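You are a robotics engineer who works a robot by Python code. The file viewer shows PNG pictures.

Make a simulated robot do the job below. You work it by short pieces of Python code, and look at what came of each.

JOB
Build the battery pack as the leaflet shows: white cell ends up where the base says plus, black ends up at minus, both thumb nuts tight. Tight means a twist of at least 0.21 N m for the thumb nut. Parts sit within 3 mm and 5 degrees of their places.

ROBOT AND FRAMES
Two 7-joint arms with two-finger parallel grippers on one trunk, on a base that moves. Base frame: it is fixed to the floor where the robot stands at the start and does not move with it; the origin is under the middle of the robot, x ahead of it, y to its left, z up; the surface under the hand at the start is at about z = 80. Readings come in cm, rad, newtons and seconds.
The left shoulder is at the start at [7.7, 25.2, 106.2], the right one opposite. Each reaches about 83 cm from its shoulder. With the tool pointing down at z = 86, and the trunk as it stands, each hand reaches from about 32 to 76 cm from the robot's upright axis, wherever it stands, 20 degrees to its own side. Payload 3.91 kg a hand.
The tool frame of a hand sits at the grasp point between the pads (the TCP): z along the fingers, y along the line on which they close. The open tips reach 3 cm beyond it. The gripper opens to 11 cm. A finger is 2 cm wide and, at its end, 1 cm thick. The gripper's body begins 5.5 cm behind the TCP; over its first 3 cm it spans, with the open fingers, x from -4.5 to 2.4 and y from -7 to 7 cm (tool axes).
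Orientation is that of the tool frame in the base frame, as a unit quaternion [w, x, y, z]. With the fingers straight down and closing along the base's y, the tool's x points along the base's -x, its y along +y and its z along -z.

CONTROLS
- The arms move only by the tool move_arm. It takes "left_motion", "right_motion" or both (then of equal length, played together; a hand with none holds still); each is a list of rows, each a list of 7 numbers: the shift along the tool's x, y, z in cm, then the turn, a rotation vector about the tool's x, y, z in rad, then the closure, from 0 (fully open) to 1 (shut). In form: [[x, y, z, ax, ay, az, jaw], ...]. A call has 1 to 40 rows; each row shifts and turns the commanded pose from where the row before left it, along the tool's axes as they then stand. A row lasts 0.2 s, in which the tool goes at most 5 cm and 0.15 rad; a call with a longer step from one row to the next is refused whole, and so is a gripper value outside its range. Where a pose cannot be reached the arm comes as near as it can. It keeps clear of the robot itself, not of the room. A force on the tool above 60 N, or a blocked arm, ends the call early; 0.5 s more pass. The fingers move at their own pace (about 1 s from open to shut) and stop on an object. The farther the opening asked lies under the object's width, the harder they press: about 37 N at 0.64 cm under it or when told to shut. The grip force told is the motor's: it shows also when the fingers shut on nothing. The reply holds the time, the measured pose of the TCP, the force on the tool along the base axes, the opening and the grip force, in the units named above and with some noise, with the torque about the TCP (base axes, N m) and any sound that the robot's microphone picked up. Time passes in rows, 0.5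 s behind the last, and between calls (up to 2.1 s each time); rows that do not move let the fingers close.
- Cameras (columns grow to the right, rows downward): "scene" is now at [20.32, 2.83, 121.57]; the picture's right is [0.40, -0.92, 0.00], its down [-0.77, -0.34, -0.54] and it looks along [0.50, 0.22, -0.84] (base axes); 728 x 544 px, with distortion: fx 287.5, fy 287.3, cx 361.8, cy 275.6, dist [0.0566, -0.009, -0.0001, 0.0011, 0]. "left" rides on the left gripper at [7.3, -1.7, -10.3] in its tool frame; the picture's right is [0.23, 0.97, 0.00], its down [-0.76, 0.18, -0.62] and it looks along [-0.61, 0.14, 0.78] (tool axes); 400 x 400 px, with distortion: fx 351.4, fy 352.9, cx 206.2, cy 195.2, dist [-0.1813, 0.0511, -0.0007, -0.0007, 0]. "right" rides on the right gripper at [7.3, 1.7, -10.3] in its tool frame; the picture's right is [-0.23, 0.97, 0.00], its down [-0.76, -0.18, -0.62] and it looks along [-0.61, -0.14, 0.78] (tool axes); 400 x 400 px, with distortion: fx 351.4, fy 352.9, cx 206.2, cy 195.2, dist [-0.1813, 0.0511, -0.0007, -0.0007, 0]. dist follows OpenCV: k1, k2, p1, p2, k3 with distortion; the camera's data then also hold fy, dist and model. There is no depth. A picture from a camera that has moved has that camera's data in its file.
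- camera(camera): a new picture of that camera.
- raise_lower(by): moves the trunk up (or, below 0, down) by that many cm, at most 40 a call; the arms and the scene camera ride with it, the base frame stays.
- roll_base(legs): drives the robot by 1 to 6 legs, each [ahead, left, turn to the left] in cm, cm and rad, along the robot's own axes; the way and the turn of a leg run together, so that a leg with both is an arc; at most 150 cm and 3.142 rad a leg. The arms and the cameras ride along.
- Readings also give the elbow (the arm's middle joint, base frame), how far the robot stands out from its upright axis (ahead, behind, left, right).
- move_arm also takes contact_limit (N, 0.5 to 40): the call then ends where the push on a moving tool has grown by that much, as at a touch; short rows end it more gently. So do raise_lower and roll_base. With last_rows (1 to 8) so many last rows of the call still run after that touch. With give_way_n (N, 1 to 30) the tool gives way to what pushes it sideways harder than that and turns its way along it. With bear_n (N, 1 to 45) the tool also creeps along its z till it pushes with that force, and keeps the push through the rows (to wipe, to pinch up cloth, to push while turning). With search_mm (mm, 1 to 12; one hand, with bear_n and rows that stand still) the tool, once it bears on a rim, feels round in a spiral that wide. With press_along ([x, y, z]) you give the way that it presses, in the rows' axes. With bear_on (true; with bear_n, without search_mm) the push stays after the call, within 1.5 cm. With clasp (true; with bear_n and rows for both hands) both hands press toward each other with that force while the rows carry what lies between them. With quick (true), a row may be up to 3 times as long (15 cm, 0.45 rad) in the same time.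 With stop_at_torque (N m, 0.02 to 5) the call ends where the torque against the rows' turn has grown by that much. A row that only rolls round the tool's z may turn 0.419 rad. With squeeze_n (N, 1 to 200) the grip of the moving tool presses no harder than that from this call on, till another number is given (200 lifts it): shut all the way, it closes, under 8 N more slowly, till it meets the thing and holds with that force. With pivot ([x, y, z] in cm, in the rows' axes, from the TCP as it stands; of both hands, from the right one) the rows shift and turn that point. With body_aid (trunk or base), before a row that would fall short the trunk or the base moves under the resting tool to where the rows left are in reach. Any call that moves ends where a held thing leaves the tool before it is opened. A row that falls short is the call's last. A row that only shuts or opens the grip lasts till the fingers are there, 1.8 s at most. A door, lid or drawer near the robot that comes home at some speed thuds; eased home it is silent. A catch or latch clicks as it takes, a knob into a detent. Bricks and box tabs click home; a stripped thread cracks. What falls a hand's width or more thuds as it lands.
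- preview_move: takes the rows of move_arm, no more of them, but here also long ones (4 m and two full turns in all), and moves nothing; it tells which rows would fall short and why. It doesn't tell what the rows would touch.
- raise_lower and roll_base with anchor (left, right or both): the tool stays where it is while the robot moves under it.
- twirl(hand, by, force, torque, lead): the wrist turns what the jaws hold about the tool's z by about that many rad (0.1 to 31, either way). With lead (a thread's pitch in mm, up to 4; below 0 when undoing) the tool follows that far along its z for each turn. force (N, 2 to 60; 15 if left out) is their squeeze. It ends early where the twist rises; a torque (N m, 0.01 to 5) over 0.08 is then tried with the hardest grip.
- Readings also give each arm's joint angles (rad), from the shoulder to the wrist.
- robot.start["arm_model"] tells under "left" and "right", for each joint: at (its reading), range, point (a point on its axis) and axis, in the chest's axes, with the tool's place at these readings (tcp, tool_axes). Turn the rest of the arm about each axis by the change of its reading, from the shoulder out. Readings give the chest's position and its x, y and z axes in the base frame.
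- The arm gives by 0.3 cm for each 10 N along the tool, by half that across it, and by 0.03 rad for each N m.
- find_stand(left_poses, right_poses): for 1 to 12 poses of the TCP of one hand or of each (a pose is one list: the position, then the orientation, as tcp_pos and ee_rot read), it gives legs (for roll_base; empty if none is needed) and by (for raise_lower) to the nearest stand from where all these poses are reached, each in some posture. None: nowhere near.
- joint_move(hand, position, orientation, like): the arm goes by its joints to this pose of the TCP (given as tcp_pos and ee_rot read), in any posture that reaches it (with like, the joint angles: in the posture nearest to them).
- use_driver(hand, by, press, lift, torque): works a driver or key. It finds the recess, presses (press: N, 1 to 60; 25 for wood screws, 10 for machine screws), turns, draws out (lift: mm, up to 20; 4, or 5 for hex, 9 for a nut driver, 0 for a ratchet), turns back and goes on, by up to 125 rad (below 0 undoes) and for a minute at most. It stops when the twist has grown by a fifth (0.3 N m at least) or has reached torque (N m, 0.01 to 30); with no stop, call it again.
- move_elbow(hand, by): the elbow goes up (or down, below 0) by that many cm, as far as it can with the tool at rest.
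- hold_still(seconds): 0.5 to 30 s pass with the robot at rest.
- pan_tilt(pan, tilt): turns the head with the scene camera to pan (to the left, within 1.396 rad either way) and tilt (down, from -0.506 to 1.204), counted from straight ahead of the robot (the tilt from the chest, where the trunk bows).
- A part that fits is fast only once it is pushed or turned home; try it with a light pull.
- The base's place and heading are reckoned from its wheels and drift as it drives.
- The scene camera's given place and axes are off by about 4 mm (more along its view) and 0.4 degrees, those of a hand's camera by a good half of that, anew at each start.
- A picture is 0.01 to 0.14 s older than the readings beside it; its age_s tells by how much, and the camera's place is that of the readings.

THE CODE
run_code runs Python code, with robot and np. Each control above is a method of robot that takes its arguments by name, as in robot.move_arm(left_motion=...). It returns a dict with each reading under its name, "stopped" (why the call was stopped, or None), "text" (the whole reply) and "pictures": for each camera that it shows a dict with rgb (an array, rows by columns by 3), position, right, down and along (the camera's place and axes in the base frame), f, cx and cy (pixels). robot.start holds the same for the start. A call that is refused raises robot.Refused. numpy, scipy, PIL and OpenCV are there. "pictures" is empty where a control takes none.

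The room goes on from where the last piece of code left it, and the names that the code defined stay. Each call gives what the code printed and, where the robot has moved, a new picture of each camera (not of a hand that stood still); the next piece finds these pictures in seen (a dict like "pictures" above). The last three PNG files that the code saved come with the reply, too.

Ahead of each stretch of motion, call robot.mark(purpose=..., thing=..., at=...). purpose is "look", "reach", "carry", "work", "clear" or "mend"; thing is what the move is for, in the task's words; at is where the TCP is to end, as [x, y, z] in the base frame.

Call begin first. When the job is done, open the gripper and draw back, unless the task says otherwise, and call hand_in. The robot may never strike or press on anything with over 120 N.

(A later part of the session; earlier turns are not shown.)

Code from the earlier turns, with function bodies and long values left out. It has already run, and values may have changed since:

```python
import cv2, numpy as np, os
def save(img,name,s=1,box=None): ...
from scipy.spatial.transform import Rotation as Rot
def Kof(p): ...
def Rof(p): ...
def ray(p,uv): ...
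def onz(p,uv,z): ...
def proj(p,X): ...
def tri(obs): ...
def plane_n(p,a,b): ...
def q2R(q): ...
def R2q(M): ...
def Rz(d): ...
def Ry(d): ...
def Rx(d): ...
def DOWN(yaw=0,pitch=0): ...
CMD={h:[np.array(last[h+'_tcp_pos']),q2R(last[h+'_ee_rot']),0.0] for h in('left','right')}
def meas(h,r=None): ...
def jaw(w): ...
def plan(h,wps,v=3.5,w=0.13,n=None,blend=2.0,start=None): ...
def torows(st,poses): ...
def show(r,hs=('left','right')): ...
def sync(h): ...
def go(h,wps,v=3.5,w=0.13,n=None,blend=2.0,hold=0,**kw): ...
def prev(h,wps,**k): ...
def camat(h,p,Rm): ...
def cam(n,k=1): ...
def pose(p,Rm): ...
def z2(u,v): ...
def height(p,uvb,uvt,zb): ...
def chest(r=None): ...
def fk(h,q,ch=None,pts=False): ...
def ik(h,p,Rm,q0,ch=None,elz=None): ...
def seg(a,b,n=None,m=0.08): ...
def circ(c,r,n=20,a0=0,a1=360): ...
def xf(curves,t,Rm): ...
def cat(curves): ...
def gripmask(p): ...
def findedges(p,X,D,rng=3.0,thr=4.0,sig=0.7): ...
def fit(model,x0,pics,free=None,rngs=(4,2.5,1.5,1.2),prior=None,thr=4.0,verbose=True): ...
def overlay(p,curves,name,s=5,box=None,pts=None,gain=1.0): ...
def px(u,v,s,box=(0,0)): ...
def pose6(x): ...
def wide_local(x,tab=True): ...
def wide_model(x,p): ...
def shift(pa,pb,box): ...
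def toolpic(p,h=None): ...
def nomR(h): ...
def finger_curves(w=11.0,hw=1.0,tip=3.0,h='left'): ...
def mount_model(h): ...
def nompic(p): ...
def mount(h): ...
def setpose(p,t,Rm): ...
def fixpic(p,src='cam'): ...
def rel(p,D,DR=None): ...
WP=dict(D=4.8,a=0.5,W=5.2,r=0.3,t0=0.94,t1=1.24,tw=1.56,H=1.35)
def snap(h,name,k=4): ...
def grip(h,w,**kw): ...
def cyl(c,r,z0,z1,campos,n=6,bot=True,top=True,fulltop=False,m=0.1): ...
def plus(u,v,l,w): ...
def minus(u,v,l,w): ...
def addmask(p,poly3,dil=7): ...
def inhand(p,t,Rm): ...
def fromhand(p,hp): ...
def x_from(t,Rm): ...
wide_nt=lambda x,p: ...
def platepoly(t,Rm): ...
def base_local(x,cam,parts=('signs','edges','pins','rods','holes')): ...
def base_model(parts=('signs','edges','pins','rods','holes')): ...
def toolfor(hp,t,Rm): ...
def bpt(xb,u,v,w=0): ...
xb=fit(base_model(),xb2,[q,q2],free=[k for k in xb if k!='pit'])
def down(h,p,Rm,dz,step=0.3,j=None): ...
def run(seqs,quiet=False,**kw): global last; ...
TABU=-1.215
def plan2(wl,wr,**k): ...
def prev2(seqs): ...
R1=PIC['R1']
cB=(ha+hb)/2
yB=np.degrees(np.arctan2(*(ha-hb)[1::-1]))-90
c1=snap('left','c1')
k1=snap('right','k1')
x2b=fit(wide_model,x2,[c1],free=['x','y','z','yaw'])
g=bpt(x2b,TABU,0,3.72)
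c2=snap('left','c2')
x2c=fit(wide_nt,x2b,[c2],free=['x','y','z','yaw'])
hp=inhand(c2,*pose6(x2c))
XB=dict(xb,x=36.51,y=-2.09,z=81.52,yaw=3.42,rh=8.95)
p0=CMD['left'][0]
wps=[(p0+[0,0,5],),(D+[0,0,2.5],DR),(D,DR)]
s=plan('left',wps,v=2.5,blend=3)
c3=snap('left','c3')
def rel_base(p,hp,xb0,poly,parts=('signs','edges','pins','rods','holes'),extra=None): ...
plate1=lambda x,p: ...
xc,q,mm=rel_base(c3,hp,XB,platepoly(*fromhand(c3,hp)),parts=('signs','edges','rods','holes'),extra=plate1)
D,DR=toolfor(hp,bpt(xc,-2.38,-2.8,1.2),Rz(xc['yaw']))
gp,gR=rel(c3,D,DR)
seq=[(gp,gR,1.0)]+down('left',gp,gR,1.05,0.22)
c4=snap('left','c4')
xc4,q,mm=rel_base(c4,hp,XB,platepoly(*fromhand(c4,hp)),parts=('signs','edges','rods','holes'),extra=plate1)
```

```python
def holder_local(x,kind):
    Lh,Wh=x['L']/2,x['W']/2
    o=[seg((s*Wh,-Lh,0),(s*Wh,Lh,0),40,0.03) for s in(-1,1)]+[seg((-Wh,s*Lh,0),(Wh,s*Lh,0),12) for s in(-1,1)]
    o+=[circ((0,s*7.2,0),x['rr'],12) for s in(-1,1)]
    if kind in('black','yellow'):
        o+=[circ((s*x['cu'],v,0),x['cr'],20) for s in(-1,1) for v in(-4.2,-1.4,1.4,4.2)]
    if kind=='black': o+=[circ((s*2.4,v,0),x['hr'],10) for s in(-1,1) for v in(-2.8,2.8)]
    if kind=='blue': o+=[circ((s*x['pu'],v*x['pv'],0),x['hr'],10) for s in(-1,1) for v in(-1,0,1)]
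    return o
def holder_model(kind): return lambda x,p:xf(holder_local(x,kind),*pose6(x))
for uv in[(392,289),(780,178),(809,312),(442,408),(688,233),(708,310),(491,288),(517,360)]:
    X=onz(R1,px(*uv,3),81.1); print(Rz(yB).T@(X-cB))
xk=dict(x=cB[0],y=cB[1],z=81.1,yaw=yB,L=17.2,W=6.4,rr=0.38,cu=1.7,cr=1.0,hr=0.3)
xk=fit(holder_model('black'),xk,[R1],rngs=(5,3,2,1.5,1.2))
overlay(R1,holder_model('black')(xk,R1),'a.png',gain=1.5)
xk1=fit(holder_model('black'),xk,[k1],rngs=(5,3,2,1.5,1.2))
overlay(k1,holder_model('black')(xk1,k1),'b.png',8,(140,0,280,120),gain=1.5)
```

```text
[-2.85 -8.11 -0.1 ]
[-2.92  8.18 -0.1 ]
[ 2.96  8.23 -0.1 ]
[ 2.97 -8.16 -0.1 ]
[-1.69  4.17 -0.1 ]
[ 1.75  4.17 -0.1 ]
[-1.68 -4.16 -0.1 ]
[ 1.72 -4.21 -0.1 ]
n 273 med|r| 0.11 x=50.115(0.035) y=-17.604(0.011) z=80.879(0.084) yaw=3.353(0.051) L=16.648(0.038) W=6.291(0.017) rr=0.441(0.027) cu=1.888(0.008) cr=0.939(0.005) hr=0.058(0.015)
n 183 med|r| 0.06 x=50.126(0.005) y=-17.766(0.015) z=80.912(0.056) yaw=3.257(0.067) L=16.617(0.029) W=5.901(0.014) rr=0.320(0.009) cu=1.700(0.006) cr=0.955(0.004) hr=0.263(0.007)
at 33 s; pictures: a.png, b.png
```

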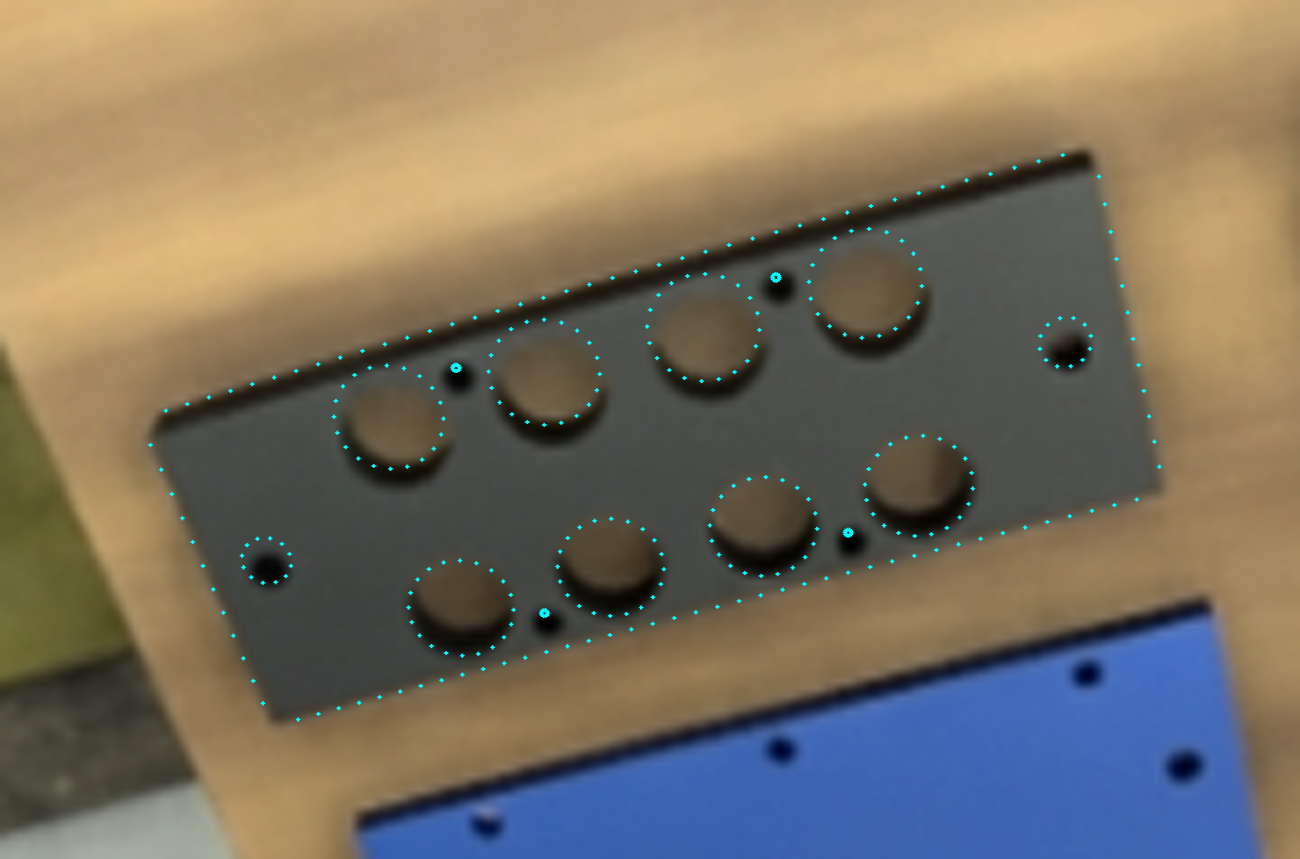

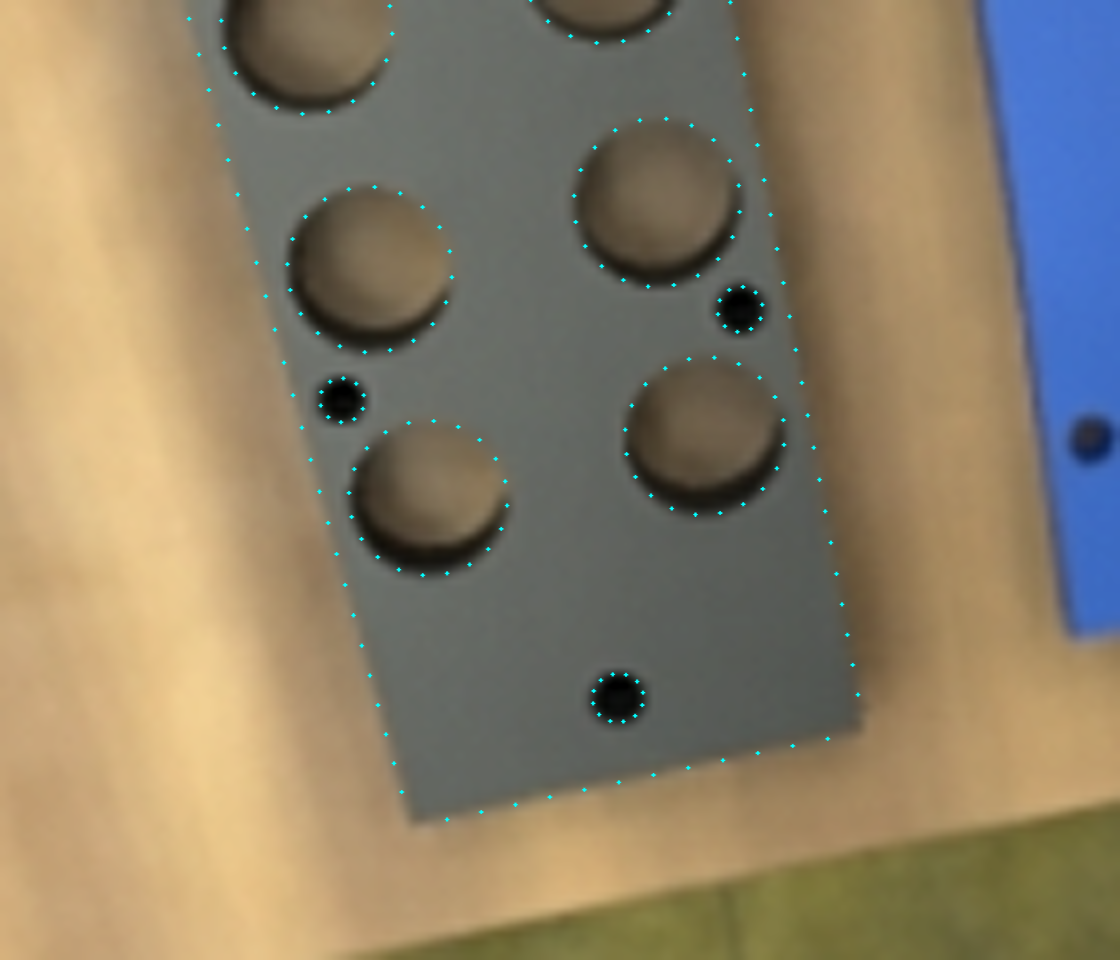

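```python
HK=dict(L=16.6,W=5.9,rr=0.33,cu=1.7,cr=0.96,hr=0.27)
xk=dict(xk1,**HK)
robot.mark(purpose='clear',thing='second wide copper plate',at=[35,24,99])
p0,R0_=CMD['left'][:2]
s=[(p0,R0_,jaw(1.6))]*2
s+=plan('left',[(p0+[0,0,4],None,jaw(2.0)),(p0+[0,0.5,13],None,jaw(4)),((35,24,99),None,jaw(9))],start=(p0,R0_,jaw(1.6)),v=3.5,blend=4)
gk=bpt(xk,0,0,2.2); print(gk)
sr=plan('right',[(gk+[0,0,5],DOWN(xk['yaw']-90),jaw(8))],n=len(s)-5); sr=[tuple(CMD['right'])]*5+sr
seqs={'left':s,'right':sr}; prev2(seqs)
r=run(seqs)
k2=snap('right','k2'); d1=snap('left','d1'); S5=snap('scene','S5')
xk2=fit(holder_model('black'),xk,[k2],free=['x','y','z','yaw','W','rr','cu','cr','hr'],rngs=(5,3,2,1.5,1.2))
overlay(k2,holder_model('black')(xk2,k2),'a.png',5,(80,0,340,250),gain=1.5)
save(d1['rgb'],'b.png',4,(60,0,400,270))
```

```text
[ 50.13 -17.77  83.11]
16 every row is in reach
left t 37.7 pos [35.01 24.26 99.12] err [0.01 0.26 0.12] rerr(deg) [-0.01 -0.06 -0.05] F [0.4, 0.6, -0.2] M [-0.01, -0.01, 0.0] open 8.97 grip 0.1
right t 37.7 pos [ 50.15 -17.72  88.21] err [0.02 0.05 0.1 ] rerr(deg) [-0.16 -0.   -0.02] F [-0.9, -0.3, 0.4] M [0.0, -0.03, 0.01] open 8.02 grip 0.0
  | left joints allow a turn about the tool's z of: [2.793, -3.142] / right joints allow a turn about the tool's z of: [3.491, -2.443]
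k2 T [ 50.37 -17.65  88.27] T-cmd [0.25 0.11 0.15] rot [-0.23 -0.18 -0.15] T-tcp [0.22 0.07 0.06]
d1 T [35.03 24.27 98.95] T-cmd [ 0.03  0.27 -0.05] rot [-0.04 -0.02  0.09] T-tcp [ 0.02  0.01 -0.17]
n 282 med|r| 0.08 x=50.205(0.002) y=-17.818(0.005) z=81.059(0.009) yaw=3.232(0.024) W=5.900(0.006) rr=0.342(0.007) cu=1.700(0.002) cr=0.955(0.002) hr=0.287(0.003)
at 38 s; pictures: scene, right, left, a.png, b.png
```

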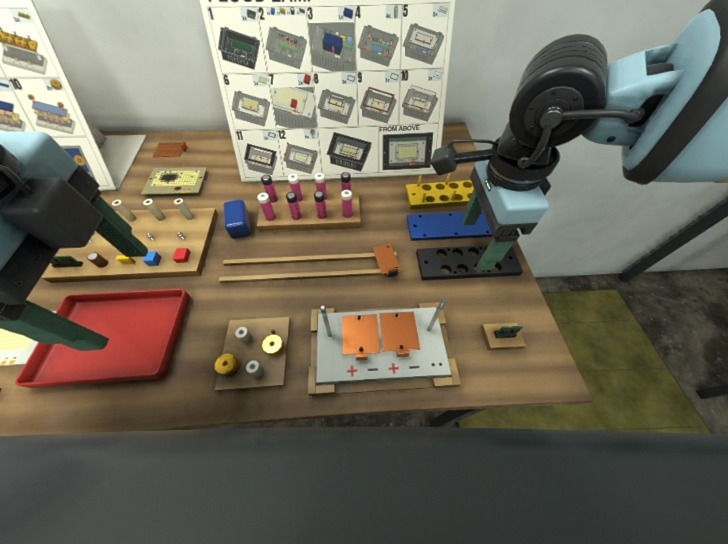

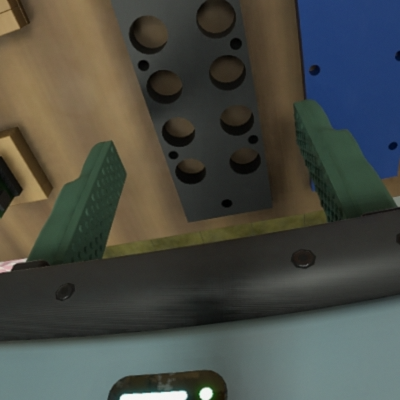

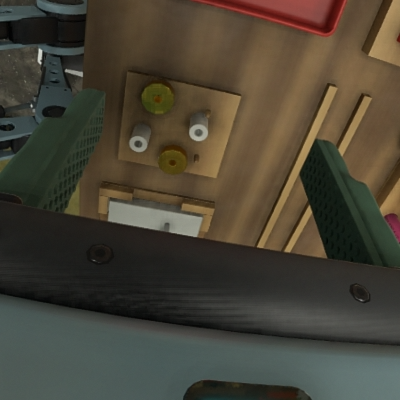

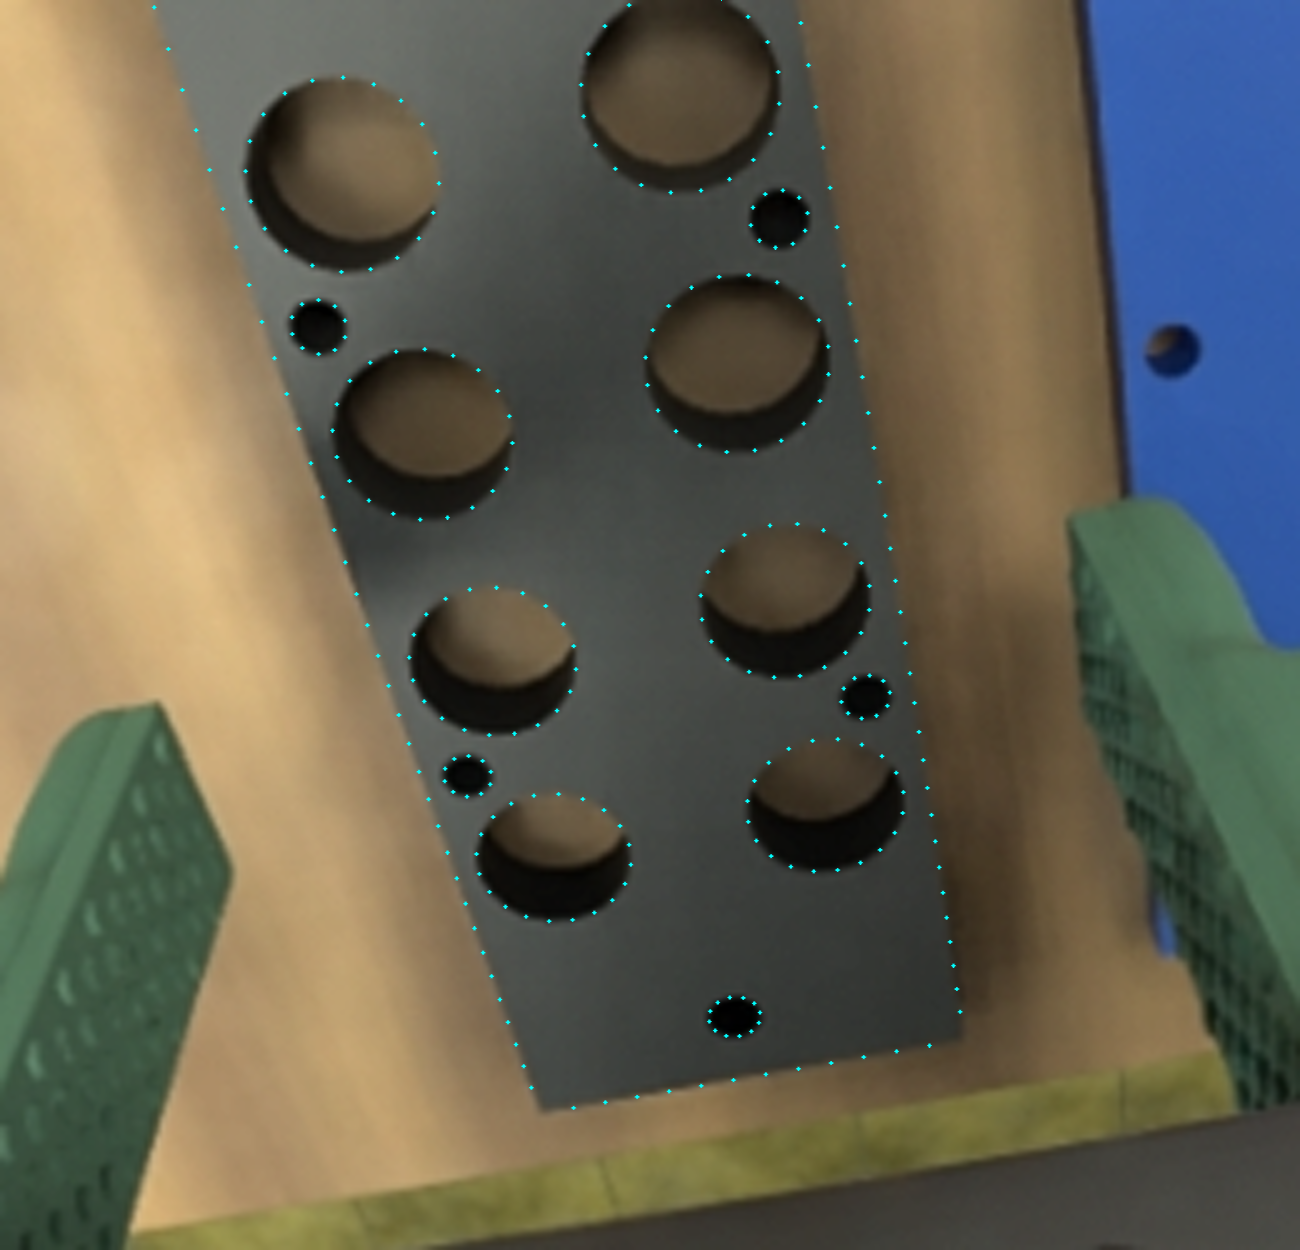

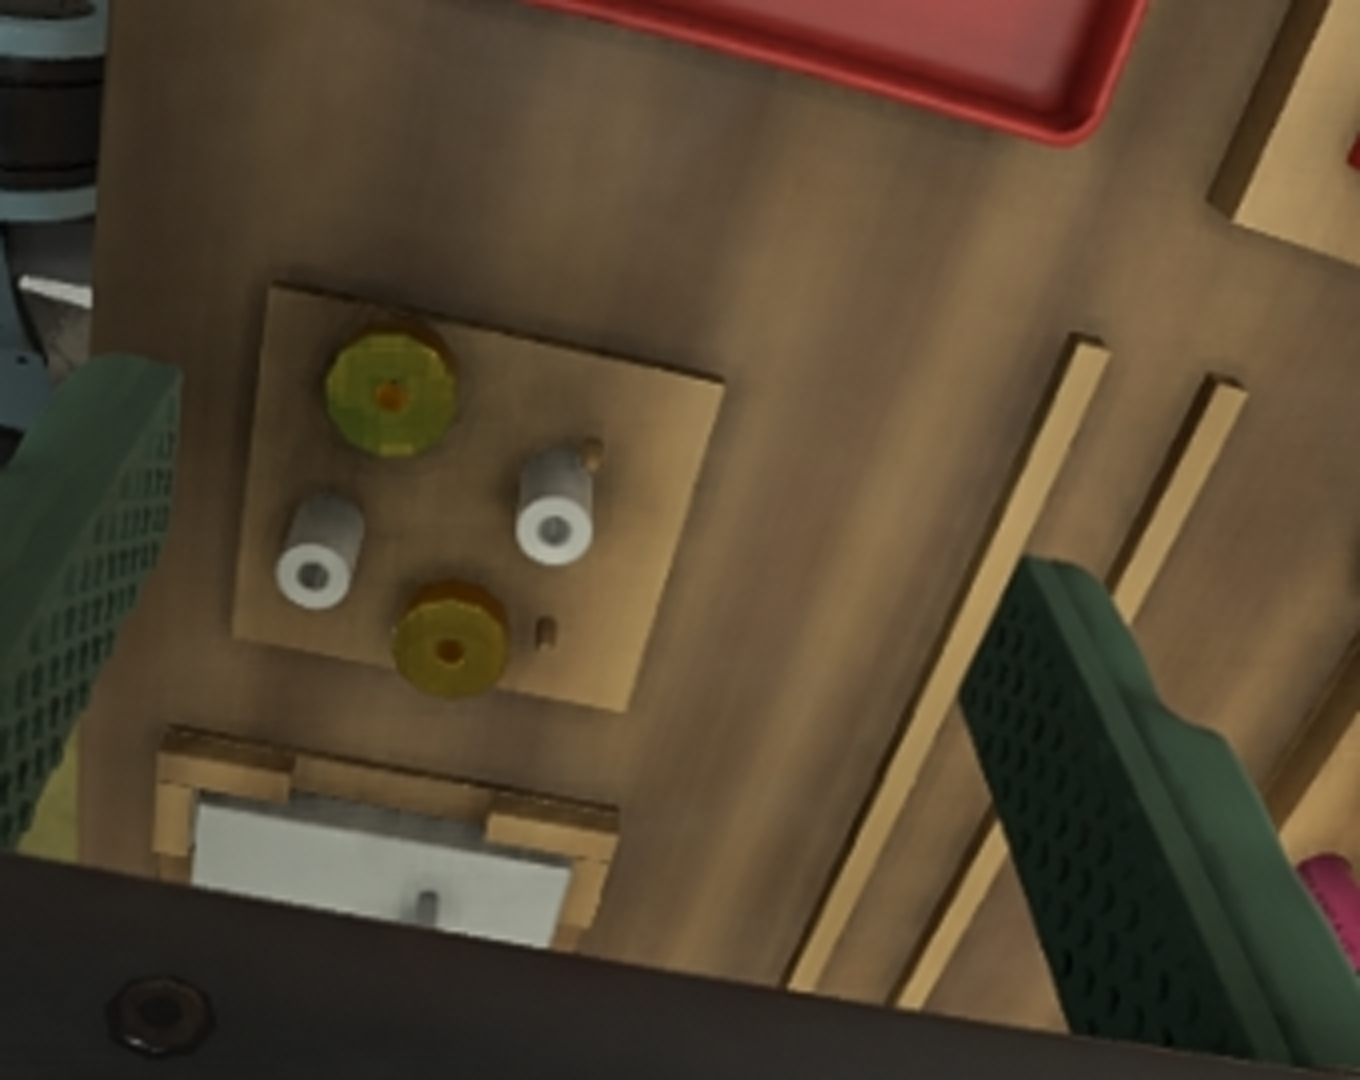

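```python
HK.update(rr=0.342,cr=0.955,hr=0.287)
xk2=dict(xk2,**HK)
gk=bpt(xk2,0,0,2.25); gp,gR=rel(k2,gk,DOWN(xk2['yaw']-90))
robot.mark(purpose='reach',thing='black cell holder',at=list(gk))
s=plan('right',[(gp+[0,0,1.5],gR,jaw(6.9)),(gp,gR,jaw(6.8))],v=1.6)+[(gp,gR,jaw(5.0))]*2
r=run({'right':s})
k3=snap('right','k3')
xk3=fit(holder_model('black'),xk2,[k3],free=['x','y','z','yaw'],rngs=(6,3,2,1.5,1.2))
hp=inhand(k3,*pose6(xk3)); print(hp[0],np.degrees(Rot.from_matrix(hp[1]@DOWN(-90)).as_rotvec()))
overlay(k3,holder_model('black')(xk3,k3),'a.png',4.5,(60,0,340,260),gain=1.5)
```

```text
right t 40.0 pos [ 49.83 -17.91  83.29] err [-0.13  0.02  0.14] rerr(deg) [-0.07 -0.34 -0.14] F [0.4, 0.0, 0.9] M [-0.05, 0.08, 0.0] open 5.86 grip 30.6
  | right joints allow a turn about the tool's z of: [3.491, -2.443]
k3 T [ 49.96 -17.82  83.3 ] T-cmd [-0.    0.11  0.15] rot [-0.09 -0.22 -0.21] T-tcp [0.13 0.09 0.01]
n 226 med|r| 0.10 x=49.928(0.002) y=-17.845(0.003) z=81.003(0.005) yaw=3.310(0.022)
[-0.03 -0.03  2.3 ] [ 0.04 -0.14 -0.14]
at 40 s; pictures: scene, right, a.png
```

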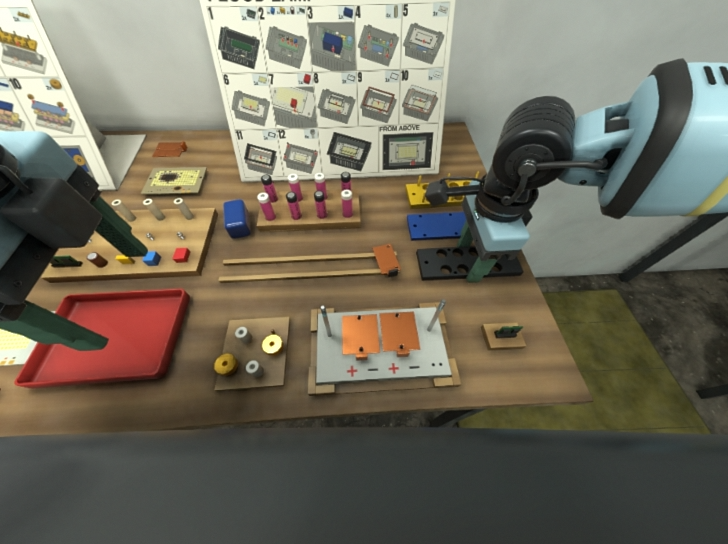

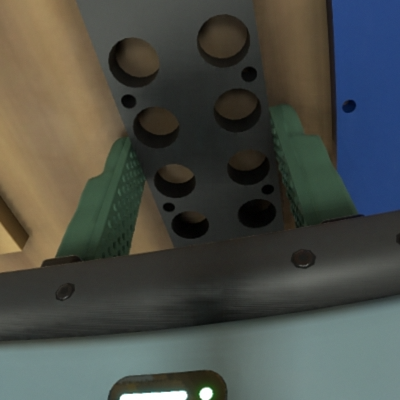

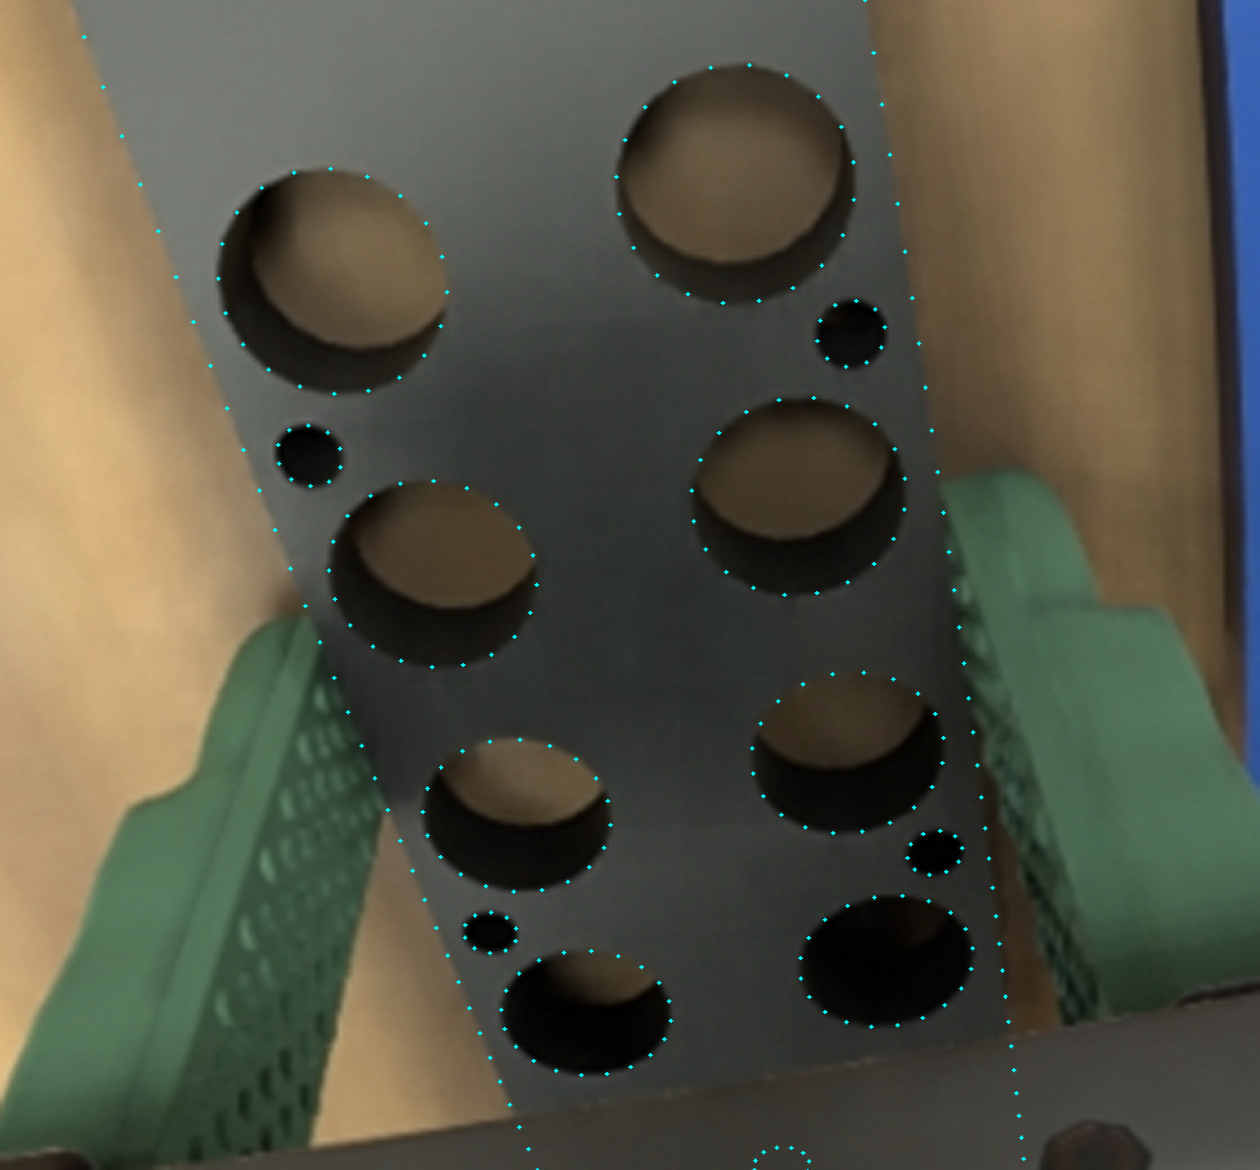

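```python
D,DR=toolfor(hp,bpt(XB,4.0,0,9.0+0.7+1.0),Rz(XB['yaw']))
robot.mark(purpose='carry',thing='black cell holder',at=list(bpt(XB,0,0,3.5)))
p0=CMD['right'][0]
wps=[(p0+[0,0,5],),((46,-5,95),DR),(D,DR)]
s=plan('right',wps,v=3,blend=5); prev2({'right':s})
r=run({'right':s})
k4=snap('right','k4'); S6=snap('scene','S6')
save(k4['rgb'],'a.png',4,(0,0,340,270))
xh=fit(holder_model('black'),dict(HK,**x_from(*fromhand(k4,hp))),[k4],free=['x','y','z','yaw','rx','ry'],rngs=(3,2,1.5,1.2))
hp2=inhand(k4,*pose6(xh)); print(hp2[0],np.degrees(Rot.from_matrix(hp2[1]@DOWN(-90)).as_rotvec()))
```

```text
11 every row is in reach
right t 42.7 pos [40.62 -1.57 94.52] err [0.09 0.26 0.  ] rerr(deg) [ 0.02 -0.12 -0.04] F [0.3, 0.2, -1.3] M [-0.01, -0.03, -0.02] open 5.86 grip 30.5
  | right joints allow a turn about the tool's z of: [3.316, -2.967]
k4 T [40.7  -1.65 94.64] T-cmd [0.17 0.18 0.12] rot [-0.06 -0.12 -0.16] T-tcp [ 0.08 -0.08  0.12]
n 230 med|r| 0.19 x=40.678(0.002) y=-1.673(0.005) z=92.332(0.008) yaw=3.227(0.031) rx=-0.017(0.073) ry=-0.156(0.118)
[-0.02 -0.03  2.3 ] [ 0.   -0.1  -0.11]
at 43 s; pictures: scene, right, a.png
```

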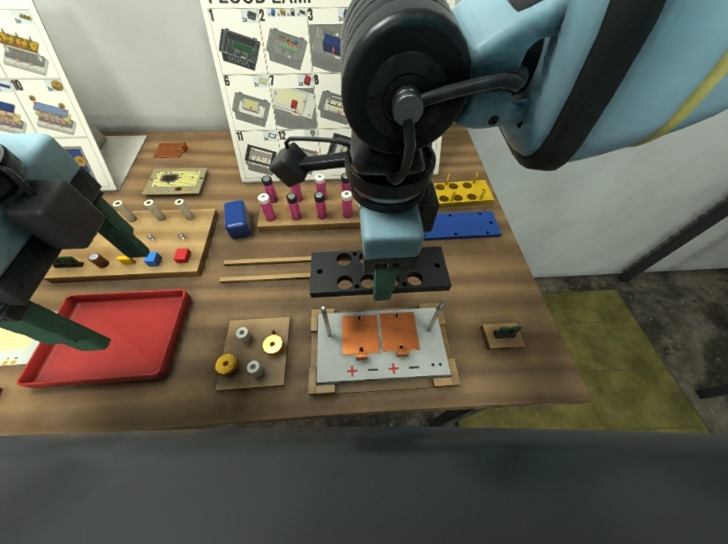

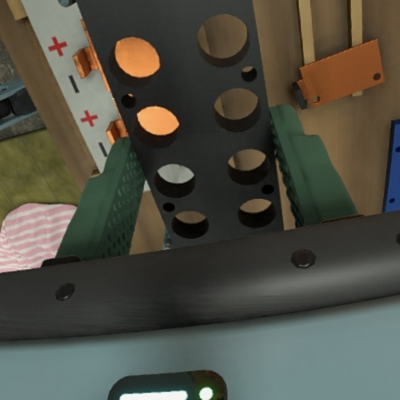

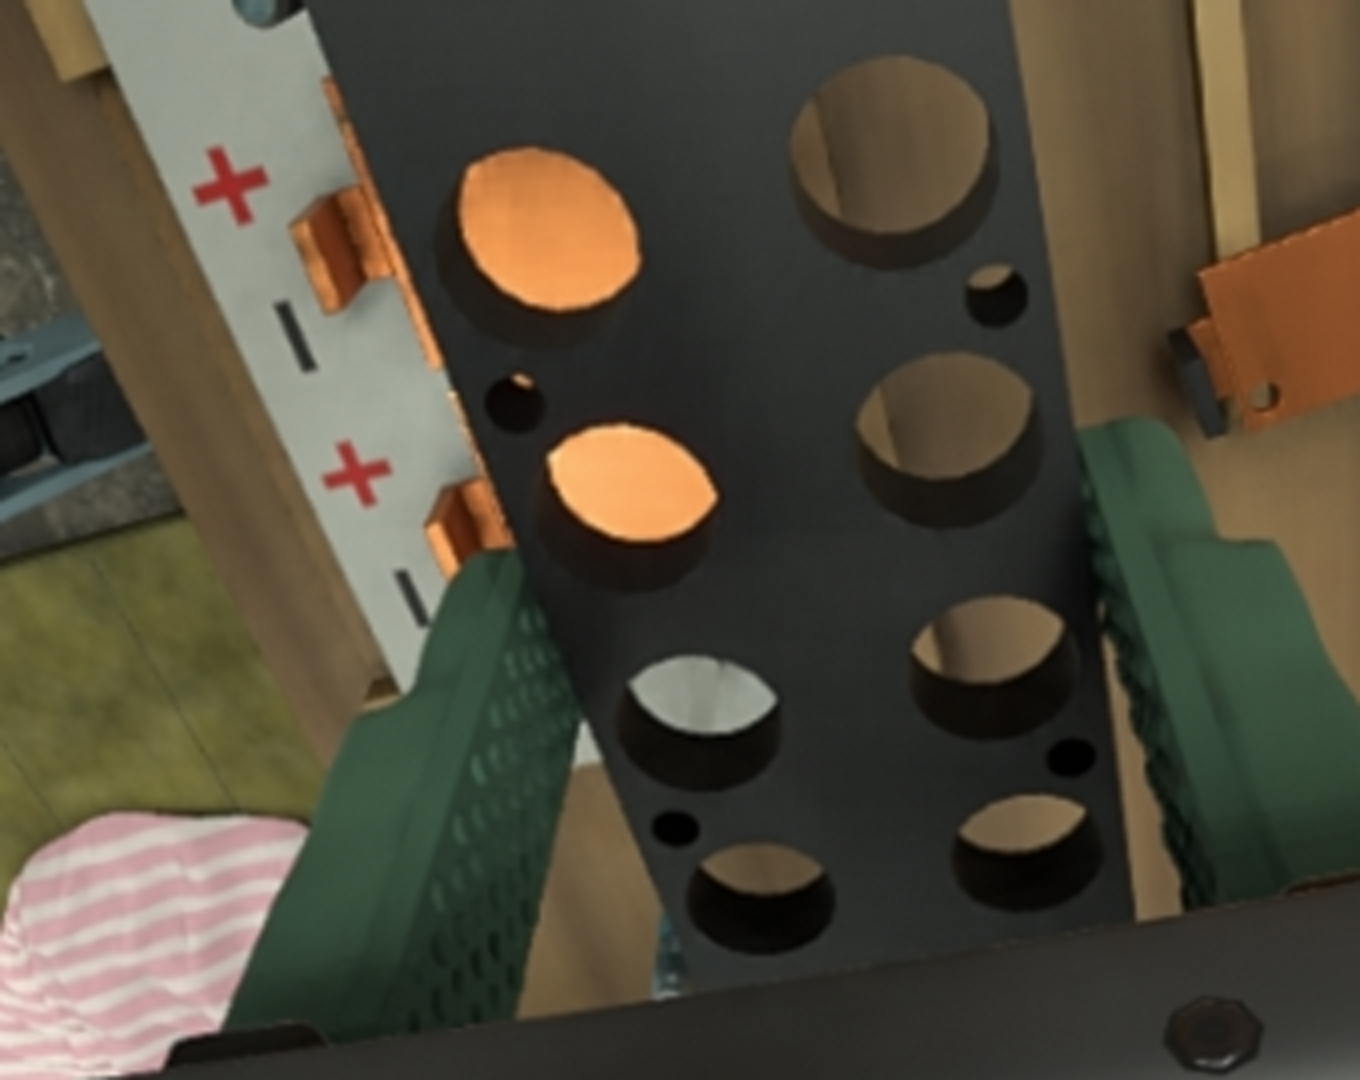

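```python
def holderpoly(t,Rm,th=1.0): return np.array([(s*2.95,v*8.3,w) for w in(0,-th) for s,v in((1,1),(1,-1),(-1,-1),(-1,1))])@Rm.T+t
xk4,q,mm=rel_base(k4,hp,XB,holderpoly(*fromhand(k4,hp)),parts=('signs','edges','rods'))
overlay(q,mm(xk4,q),'a.png',5,(0,0,220,260))
# scene camera
def base_sc(x,p):
    t,Rm=pose6(x); o=base_local(x,Rm.T@(p['position']-t),('signs','rods','holes'))
    o+=[seg((x['ur'],-6,0),(x['ur'],6,0),20,0)]
    return xf(o,t,Rm)
xs=dict(XB); d=onz(S6,px(817,768,3.5,(160,150)),81.52)-bpt(XB,-5.22,-1.4); print(d); xs['x']+=d[0];xs['y']+=d[1]
xs5=fit(base_sc,xs,[S5],free=['x','y','z','yaw'],rngs=(3,2,1.5,1.2))
xs6=fit(base_sc,xs5,[S6],free=['x','y','z','yaw'],rngs=(3,2,1.5,1.2))
t,Rm=fromhand(k4,hp); dd=pose6(xs6)[0]-pose6(xk4)[0]
def holder_sc(x,p):
    o=[circ((0,s*7.2,0),0.342,12) for s in(-1,1)]+[circ((s*1.7,v,0),0.955,20) for s in(-1,1) for v in(-4.2,4.2)]
    o+=[seg((-2.95,s*8.3,0),(2.95,s*8.3,0),12) for s in(-1,1)]+[seg((2.95,s*8.3,0),(2.95,s*5,0),8) for s in(-1,1)]+[seg((-2.95,s*8.3,-1),(-2.95,s*2,-1),12) for s in(-1,1)]
    return xf(o,*pose6(x))
xhs=fit(holder_sc,dict(HK,**x_from(t+dd,Rz(3.3))),[S6],free=['x','y','z','yaw'],rngs=(3,2,1.5,1.2))
print('scene: holder in base frame',pose6(xs6)[1].T@(pose6(xhs)[0]-pose6(xs6)[0]),xhs['yaw']-xs6['yaw'])
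overlay(S6,base_sc(xs6,S6)+holder_sc(xhs,S6),'b.png',8,(295,235,470,400))
```

```text
n 82 med|r| 0.18 x=36.675(0.022) y=-2.178(0.017) z=81.588(0.047) yaw=3.262(0.101)
part in base frame [ 4.02  0.27 10.75] [-0.06 -0.11  0.  ]
[ 0.14 -0.47  0.  ]
n 178 med|r| 0.09 x=36.739(0.010) y=-2.541(0.005) z=81.684(0.033) yaw=3.460(0.056)
n 178 med|r| 0.08 x=36.751(0.010) y=-2.541(0.005) z=81.665(0.032) yaw=3.446(0.055)
n 149 med|r| 0.16 x=40.735(0.019) y=-2.036(0.007) z=92.376(0.027) yaw=3.405(0.080)
scene: holder in base frame [ 4.01  0.26 10.71] -0.041277554743790024
at 43 s; pictures: a.png, b.png
```

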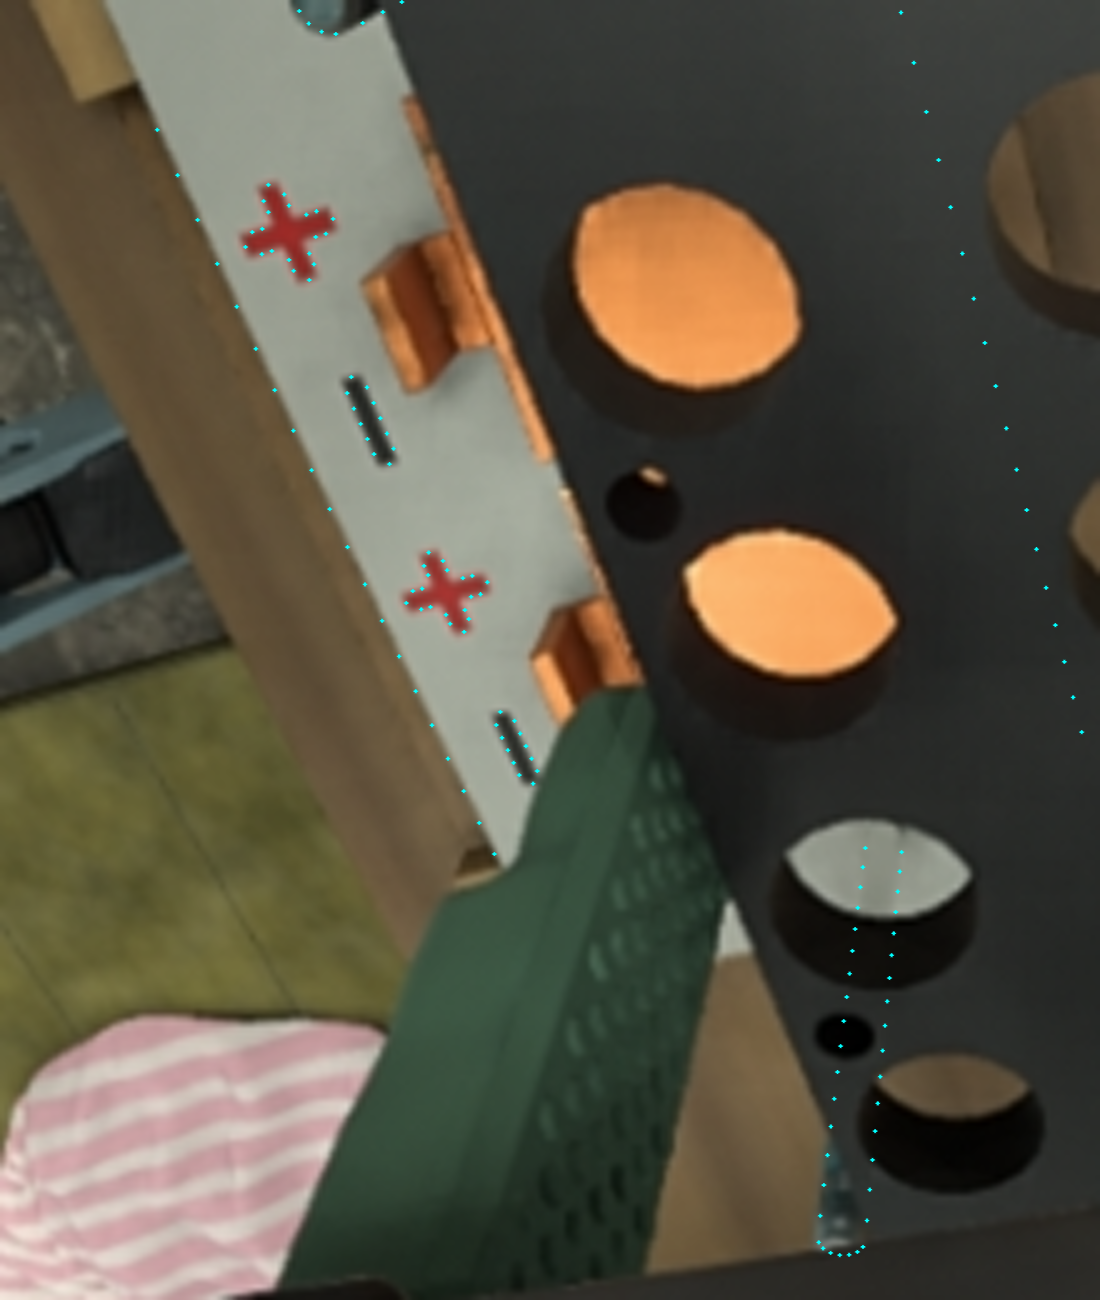

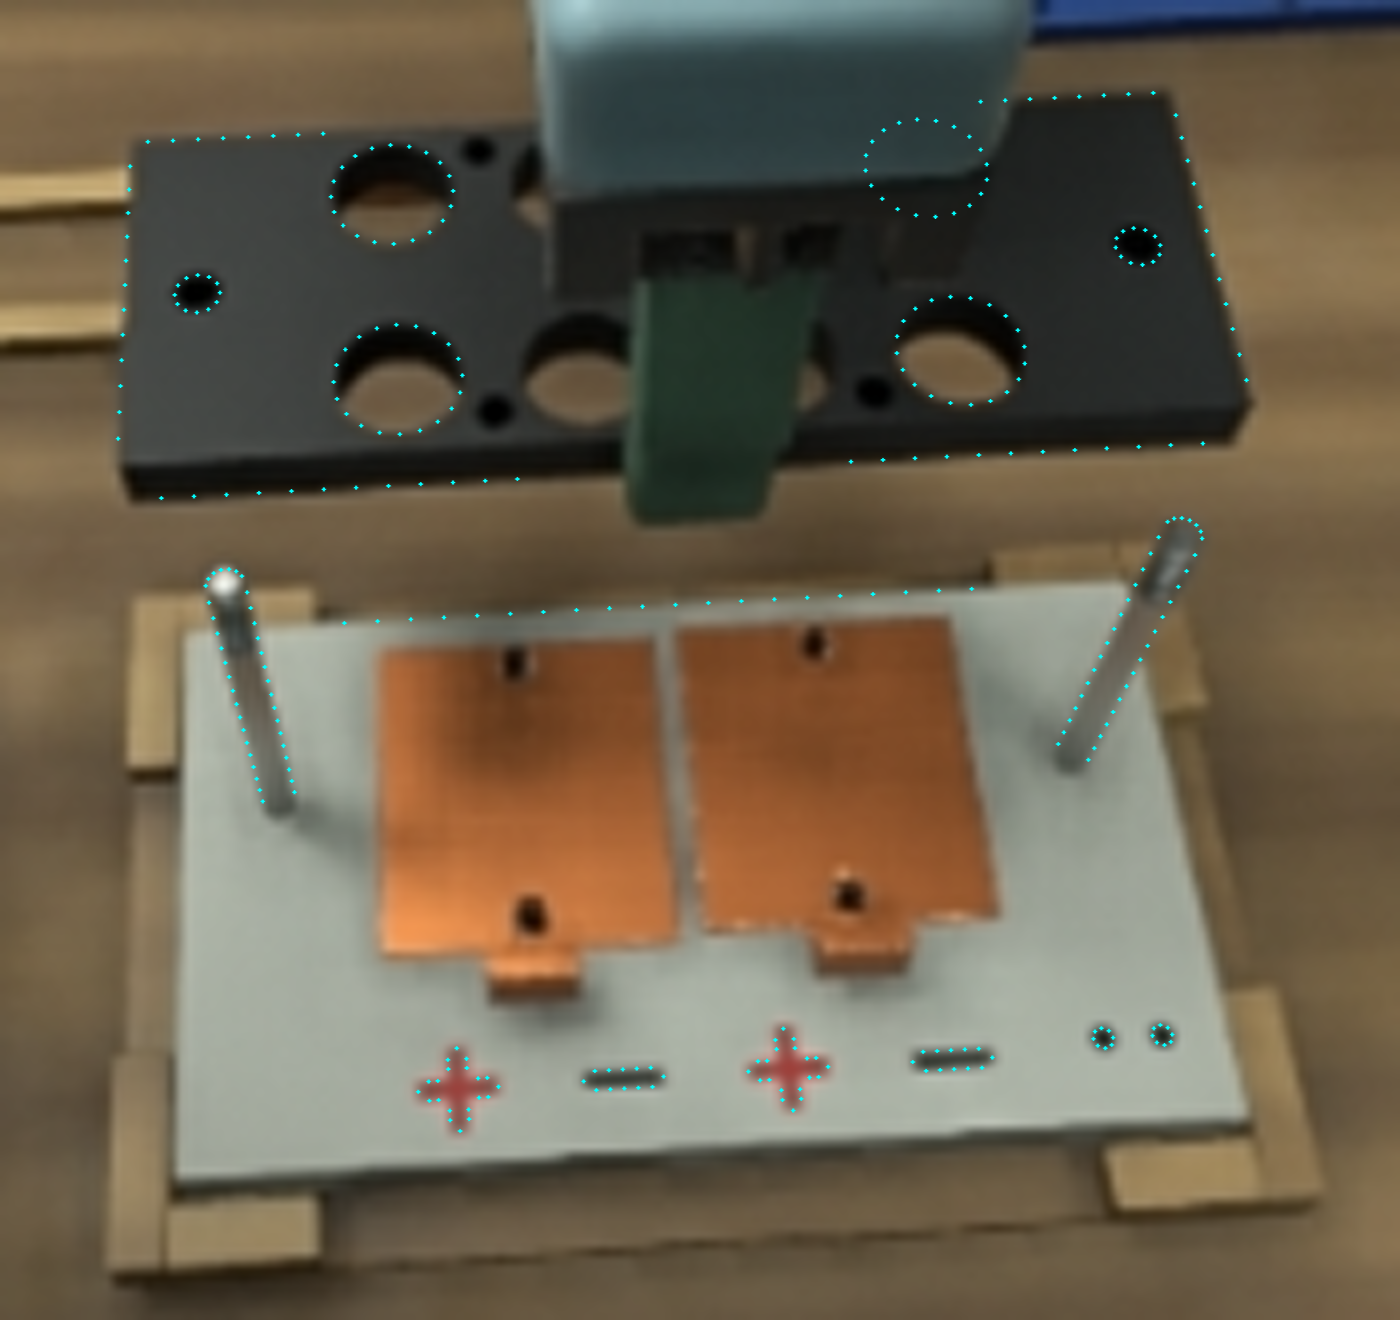

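```python
D,DR=toolfor(hp,bpt(xk4,0,0,10.5),Rz(xk4['yaw']))
gp,gR=rel(k4,D,DR)
r=go('right',[(gp,gR)],v=1.5)
S7=snap('scene','S7'); k5=snap('right','k5')
def base_sc2(x,p):
    t,Rm=pose6(x); cam_=Rm.T@(p['position']-t); o=base_local(x,cam_,('signs','holes'))
    o+=[seg((-6.4,s*8.9,0),(-3,s*8.9,0),1) for s in()]
    return xf(o,t,Rm)
def scene_rel(Sx,model,x_local,xs0,free=('x','y','z','yaw'),bfree=('x','y','yaw')):
    xs_=fit(base_sc2,xs0,[Sx],free=list(bfree),rngs=(2,1.5,1.2))
    tb,Rb=pose6(xs_)
    xh_=fit(model,dict(x_local,**x_from(tb+Rb@np.array(x_local['loc']),Rb)),[Sx],free=list(free),rngs=(3,2,1.5,1.2))
    loc=Rb.T@(pose6(xh_)[0]-tb); print('scene: part in base frame',loc,'dyaw %.2f'%(xh_['yaw']-xs_['yaw']))
    return xs_,xh_,loc
xs7,xhs,loc=scene_rel(S7,holder_sc,dict(HK,loc=(0,0,10.5)),xs6)
overlay(S7,base_sc(xs7,S7)+holder_sc(xhs,S7),'b.png',8,(295,235,470,400))
```

```text
right t 44.1 pos [36.5  -2.16 94.27] err [-0.03  0.17  0.  ] rerr(deg) [-0.04 -0.24 -0.04] F [-0.6, -0.9, -0.1] M [0.01, 0.0, -0.03] open 5.86 grip 30.5
  | right joints allow a turn about the tool's z of: [3.142, -3.142]
k5 T [36.7  -2.14 94.23] T-cmd [ 0.17  0.19 -0.04] rot [-0.14 -0.21 -0.02] T-tcp [ 0.2   0.02 -0.04]
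n 80 med|r| 0.07 x=36.747(0.007) y=-2.544(0.011) yaw=3.405(0.093)
n 146 med|r| 0.17 x=36.556(0.014) y=-2.541(0.006) z=92.077(0.025) yaw=3.418(0.070)
scene: part in base frame [-0.19  0.01 10.41] dyaw 0.01
at 44 s; pictures: scene, right, b.png
```

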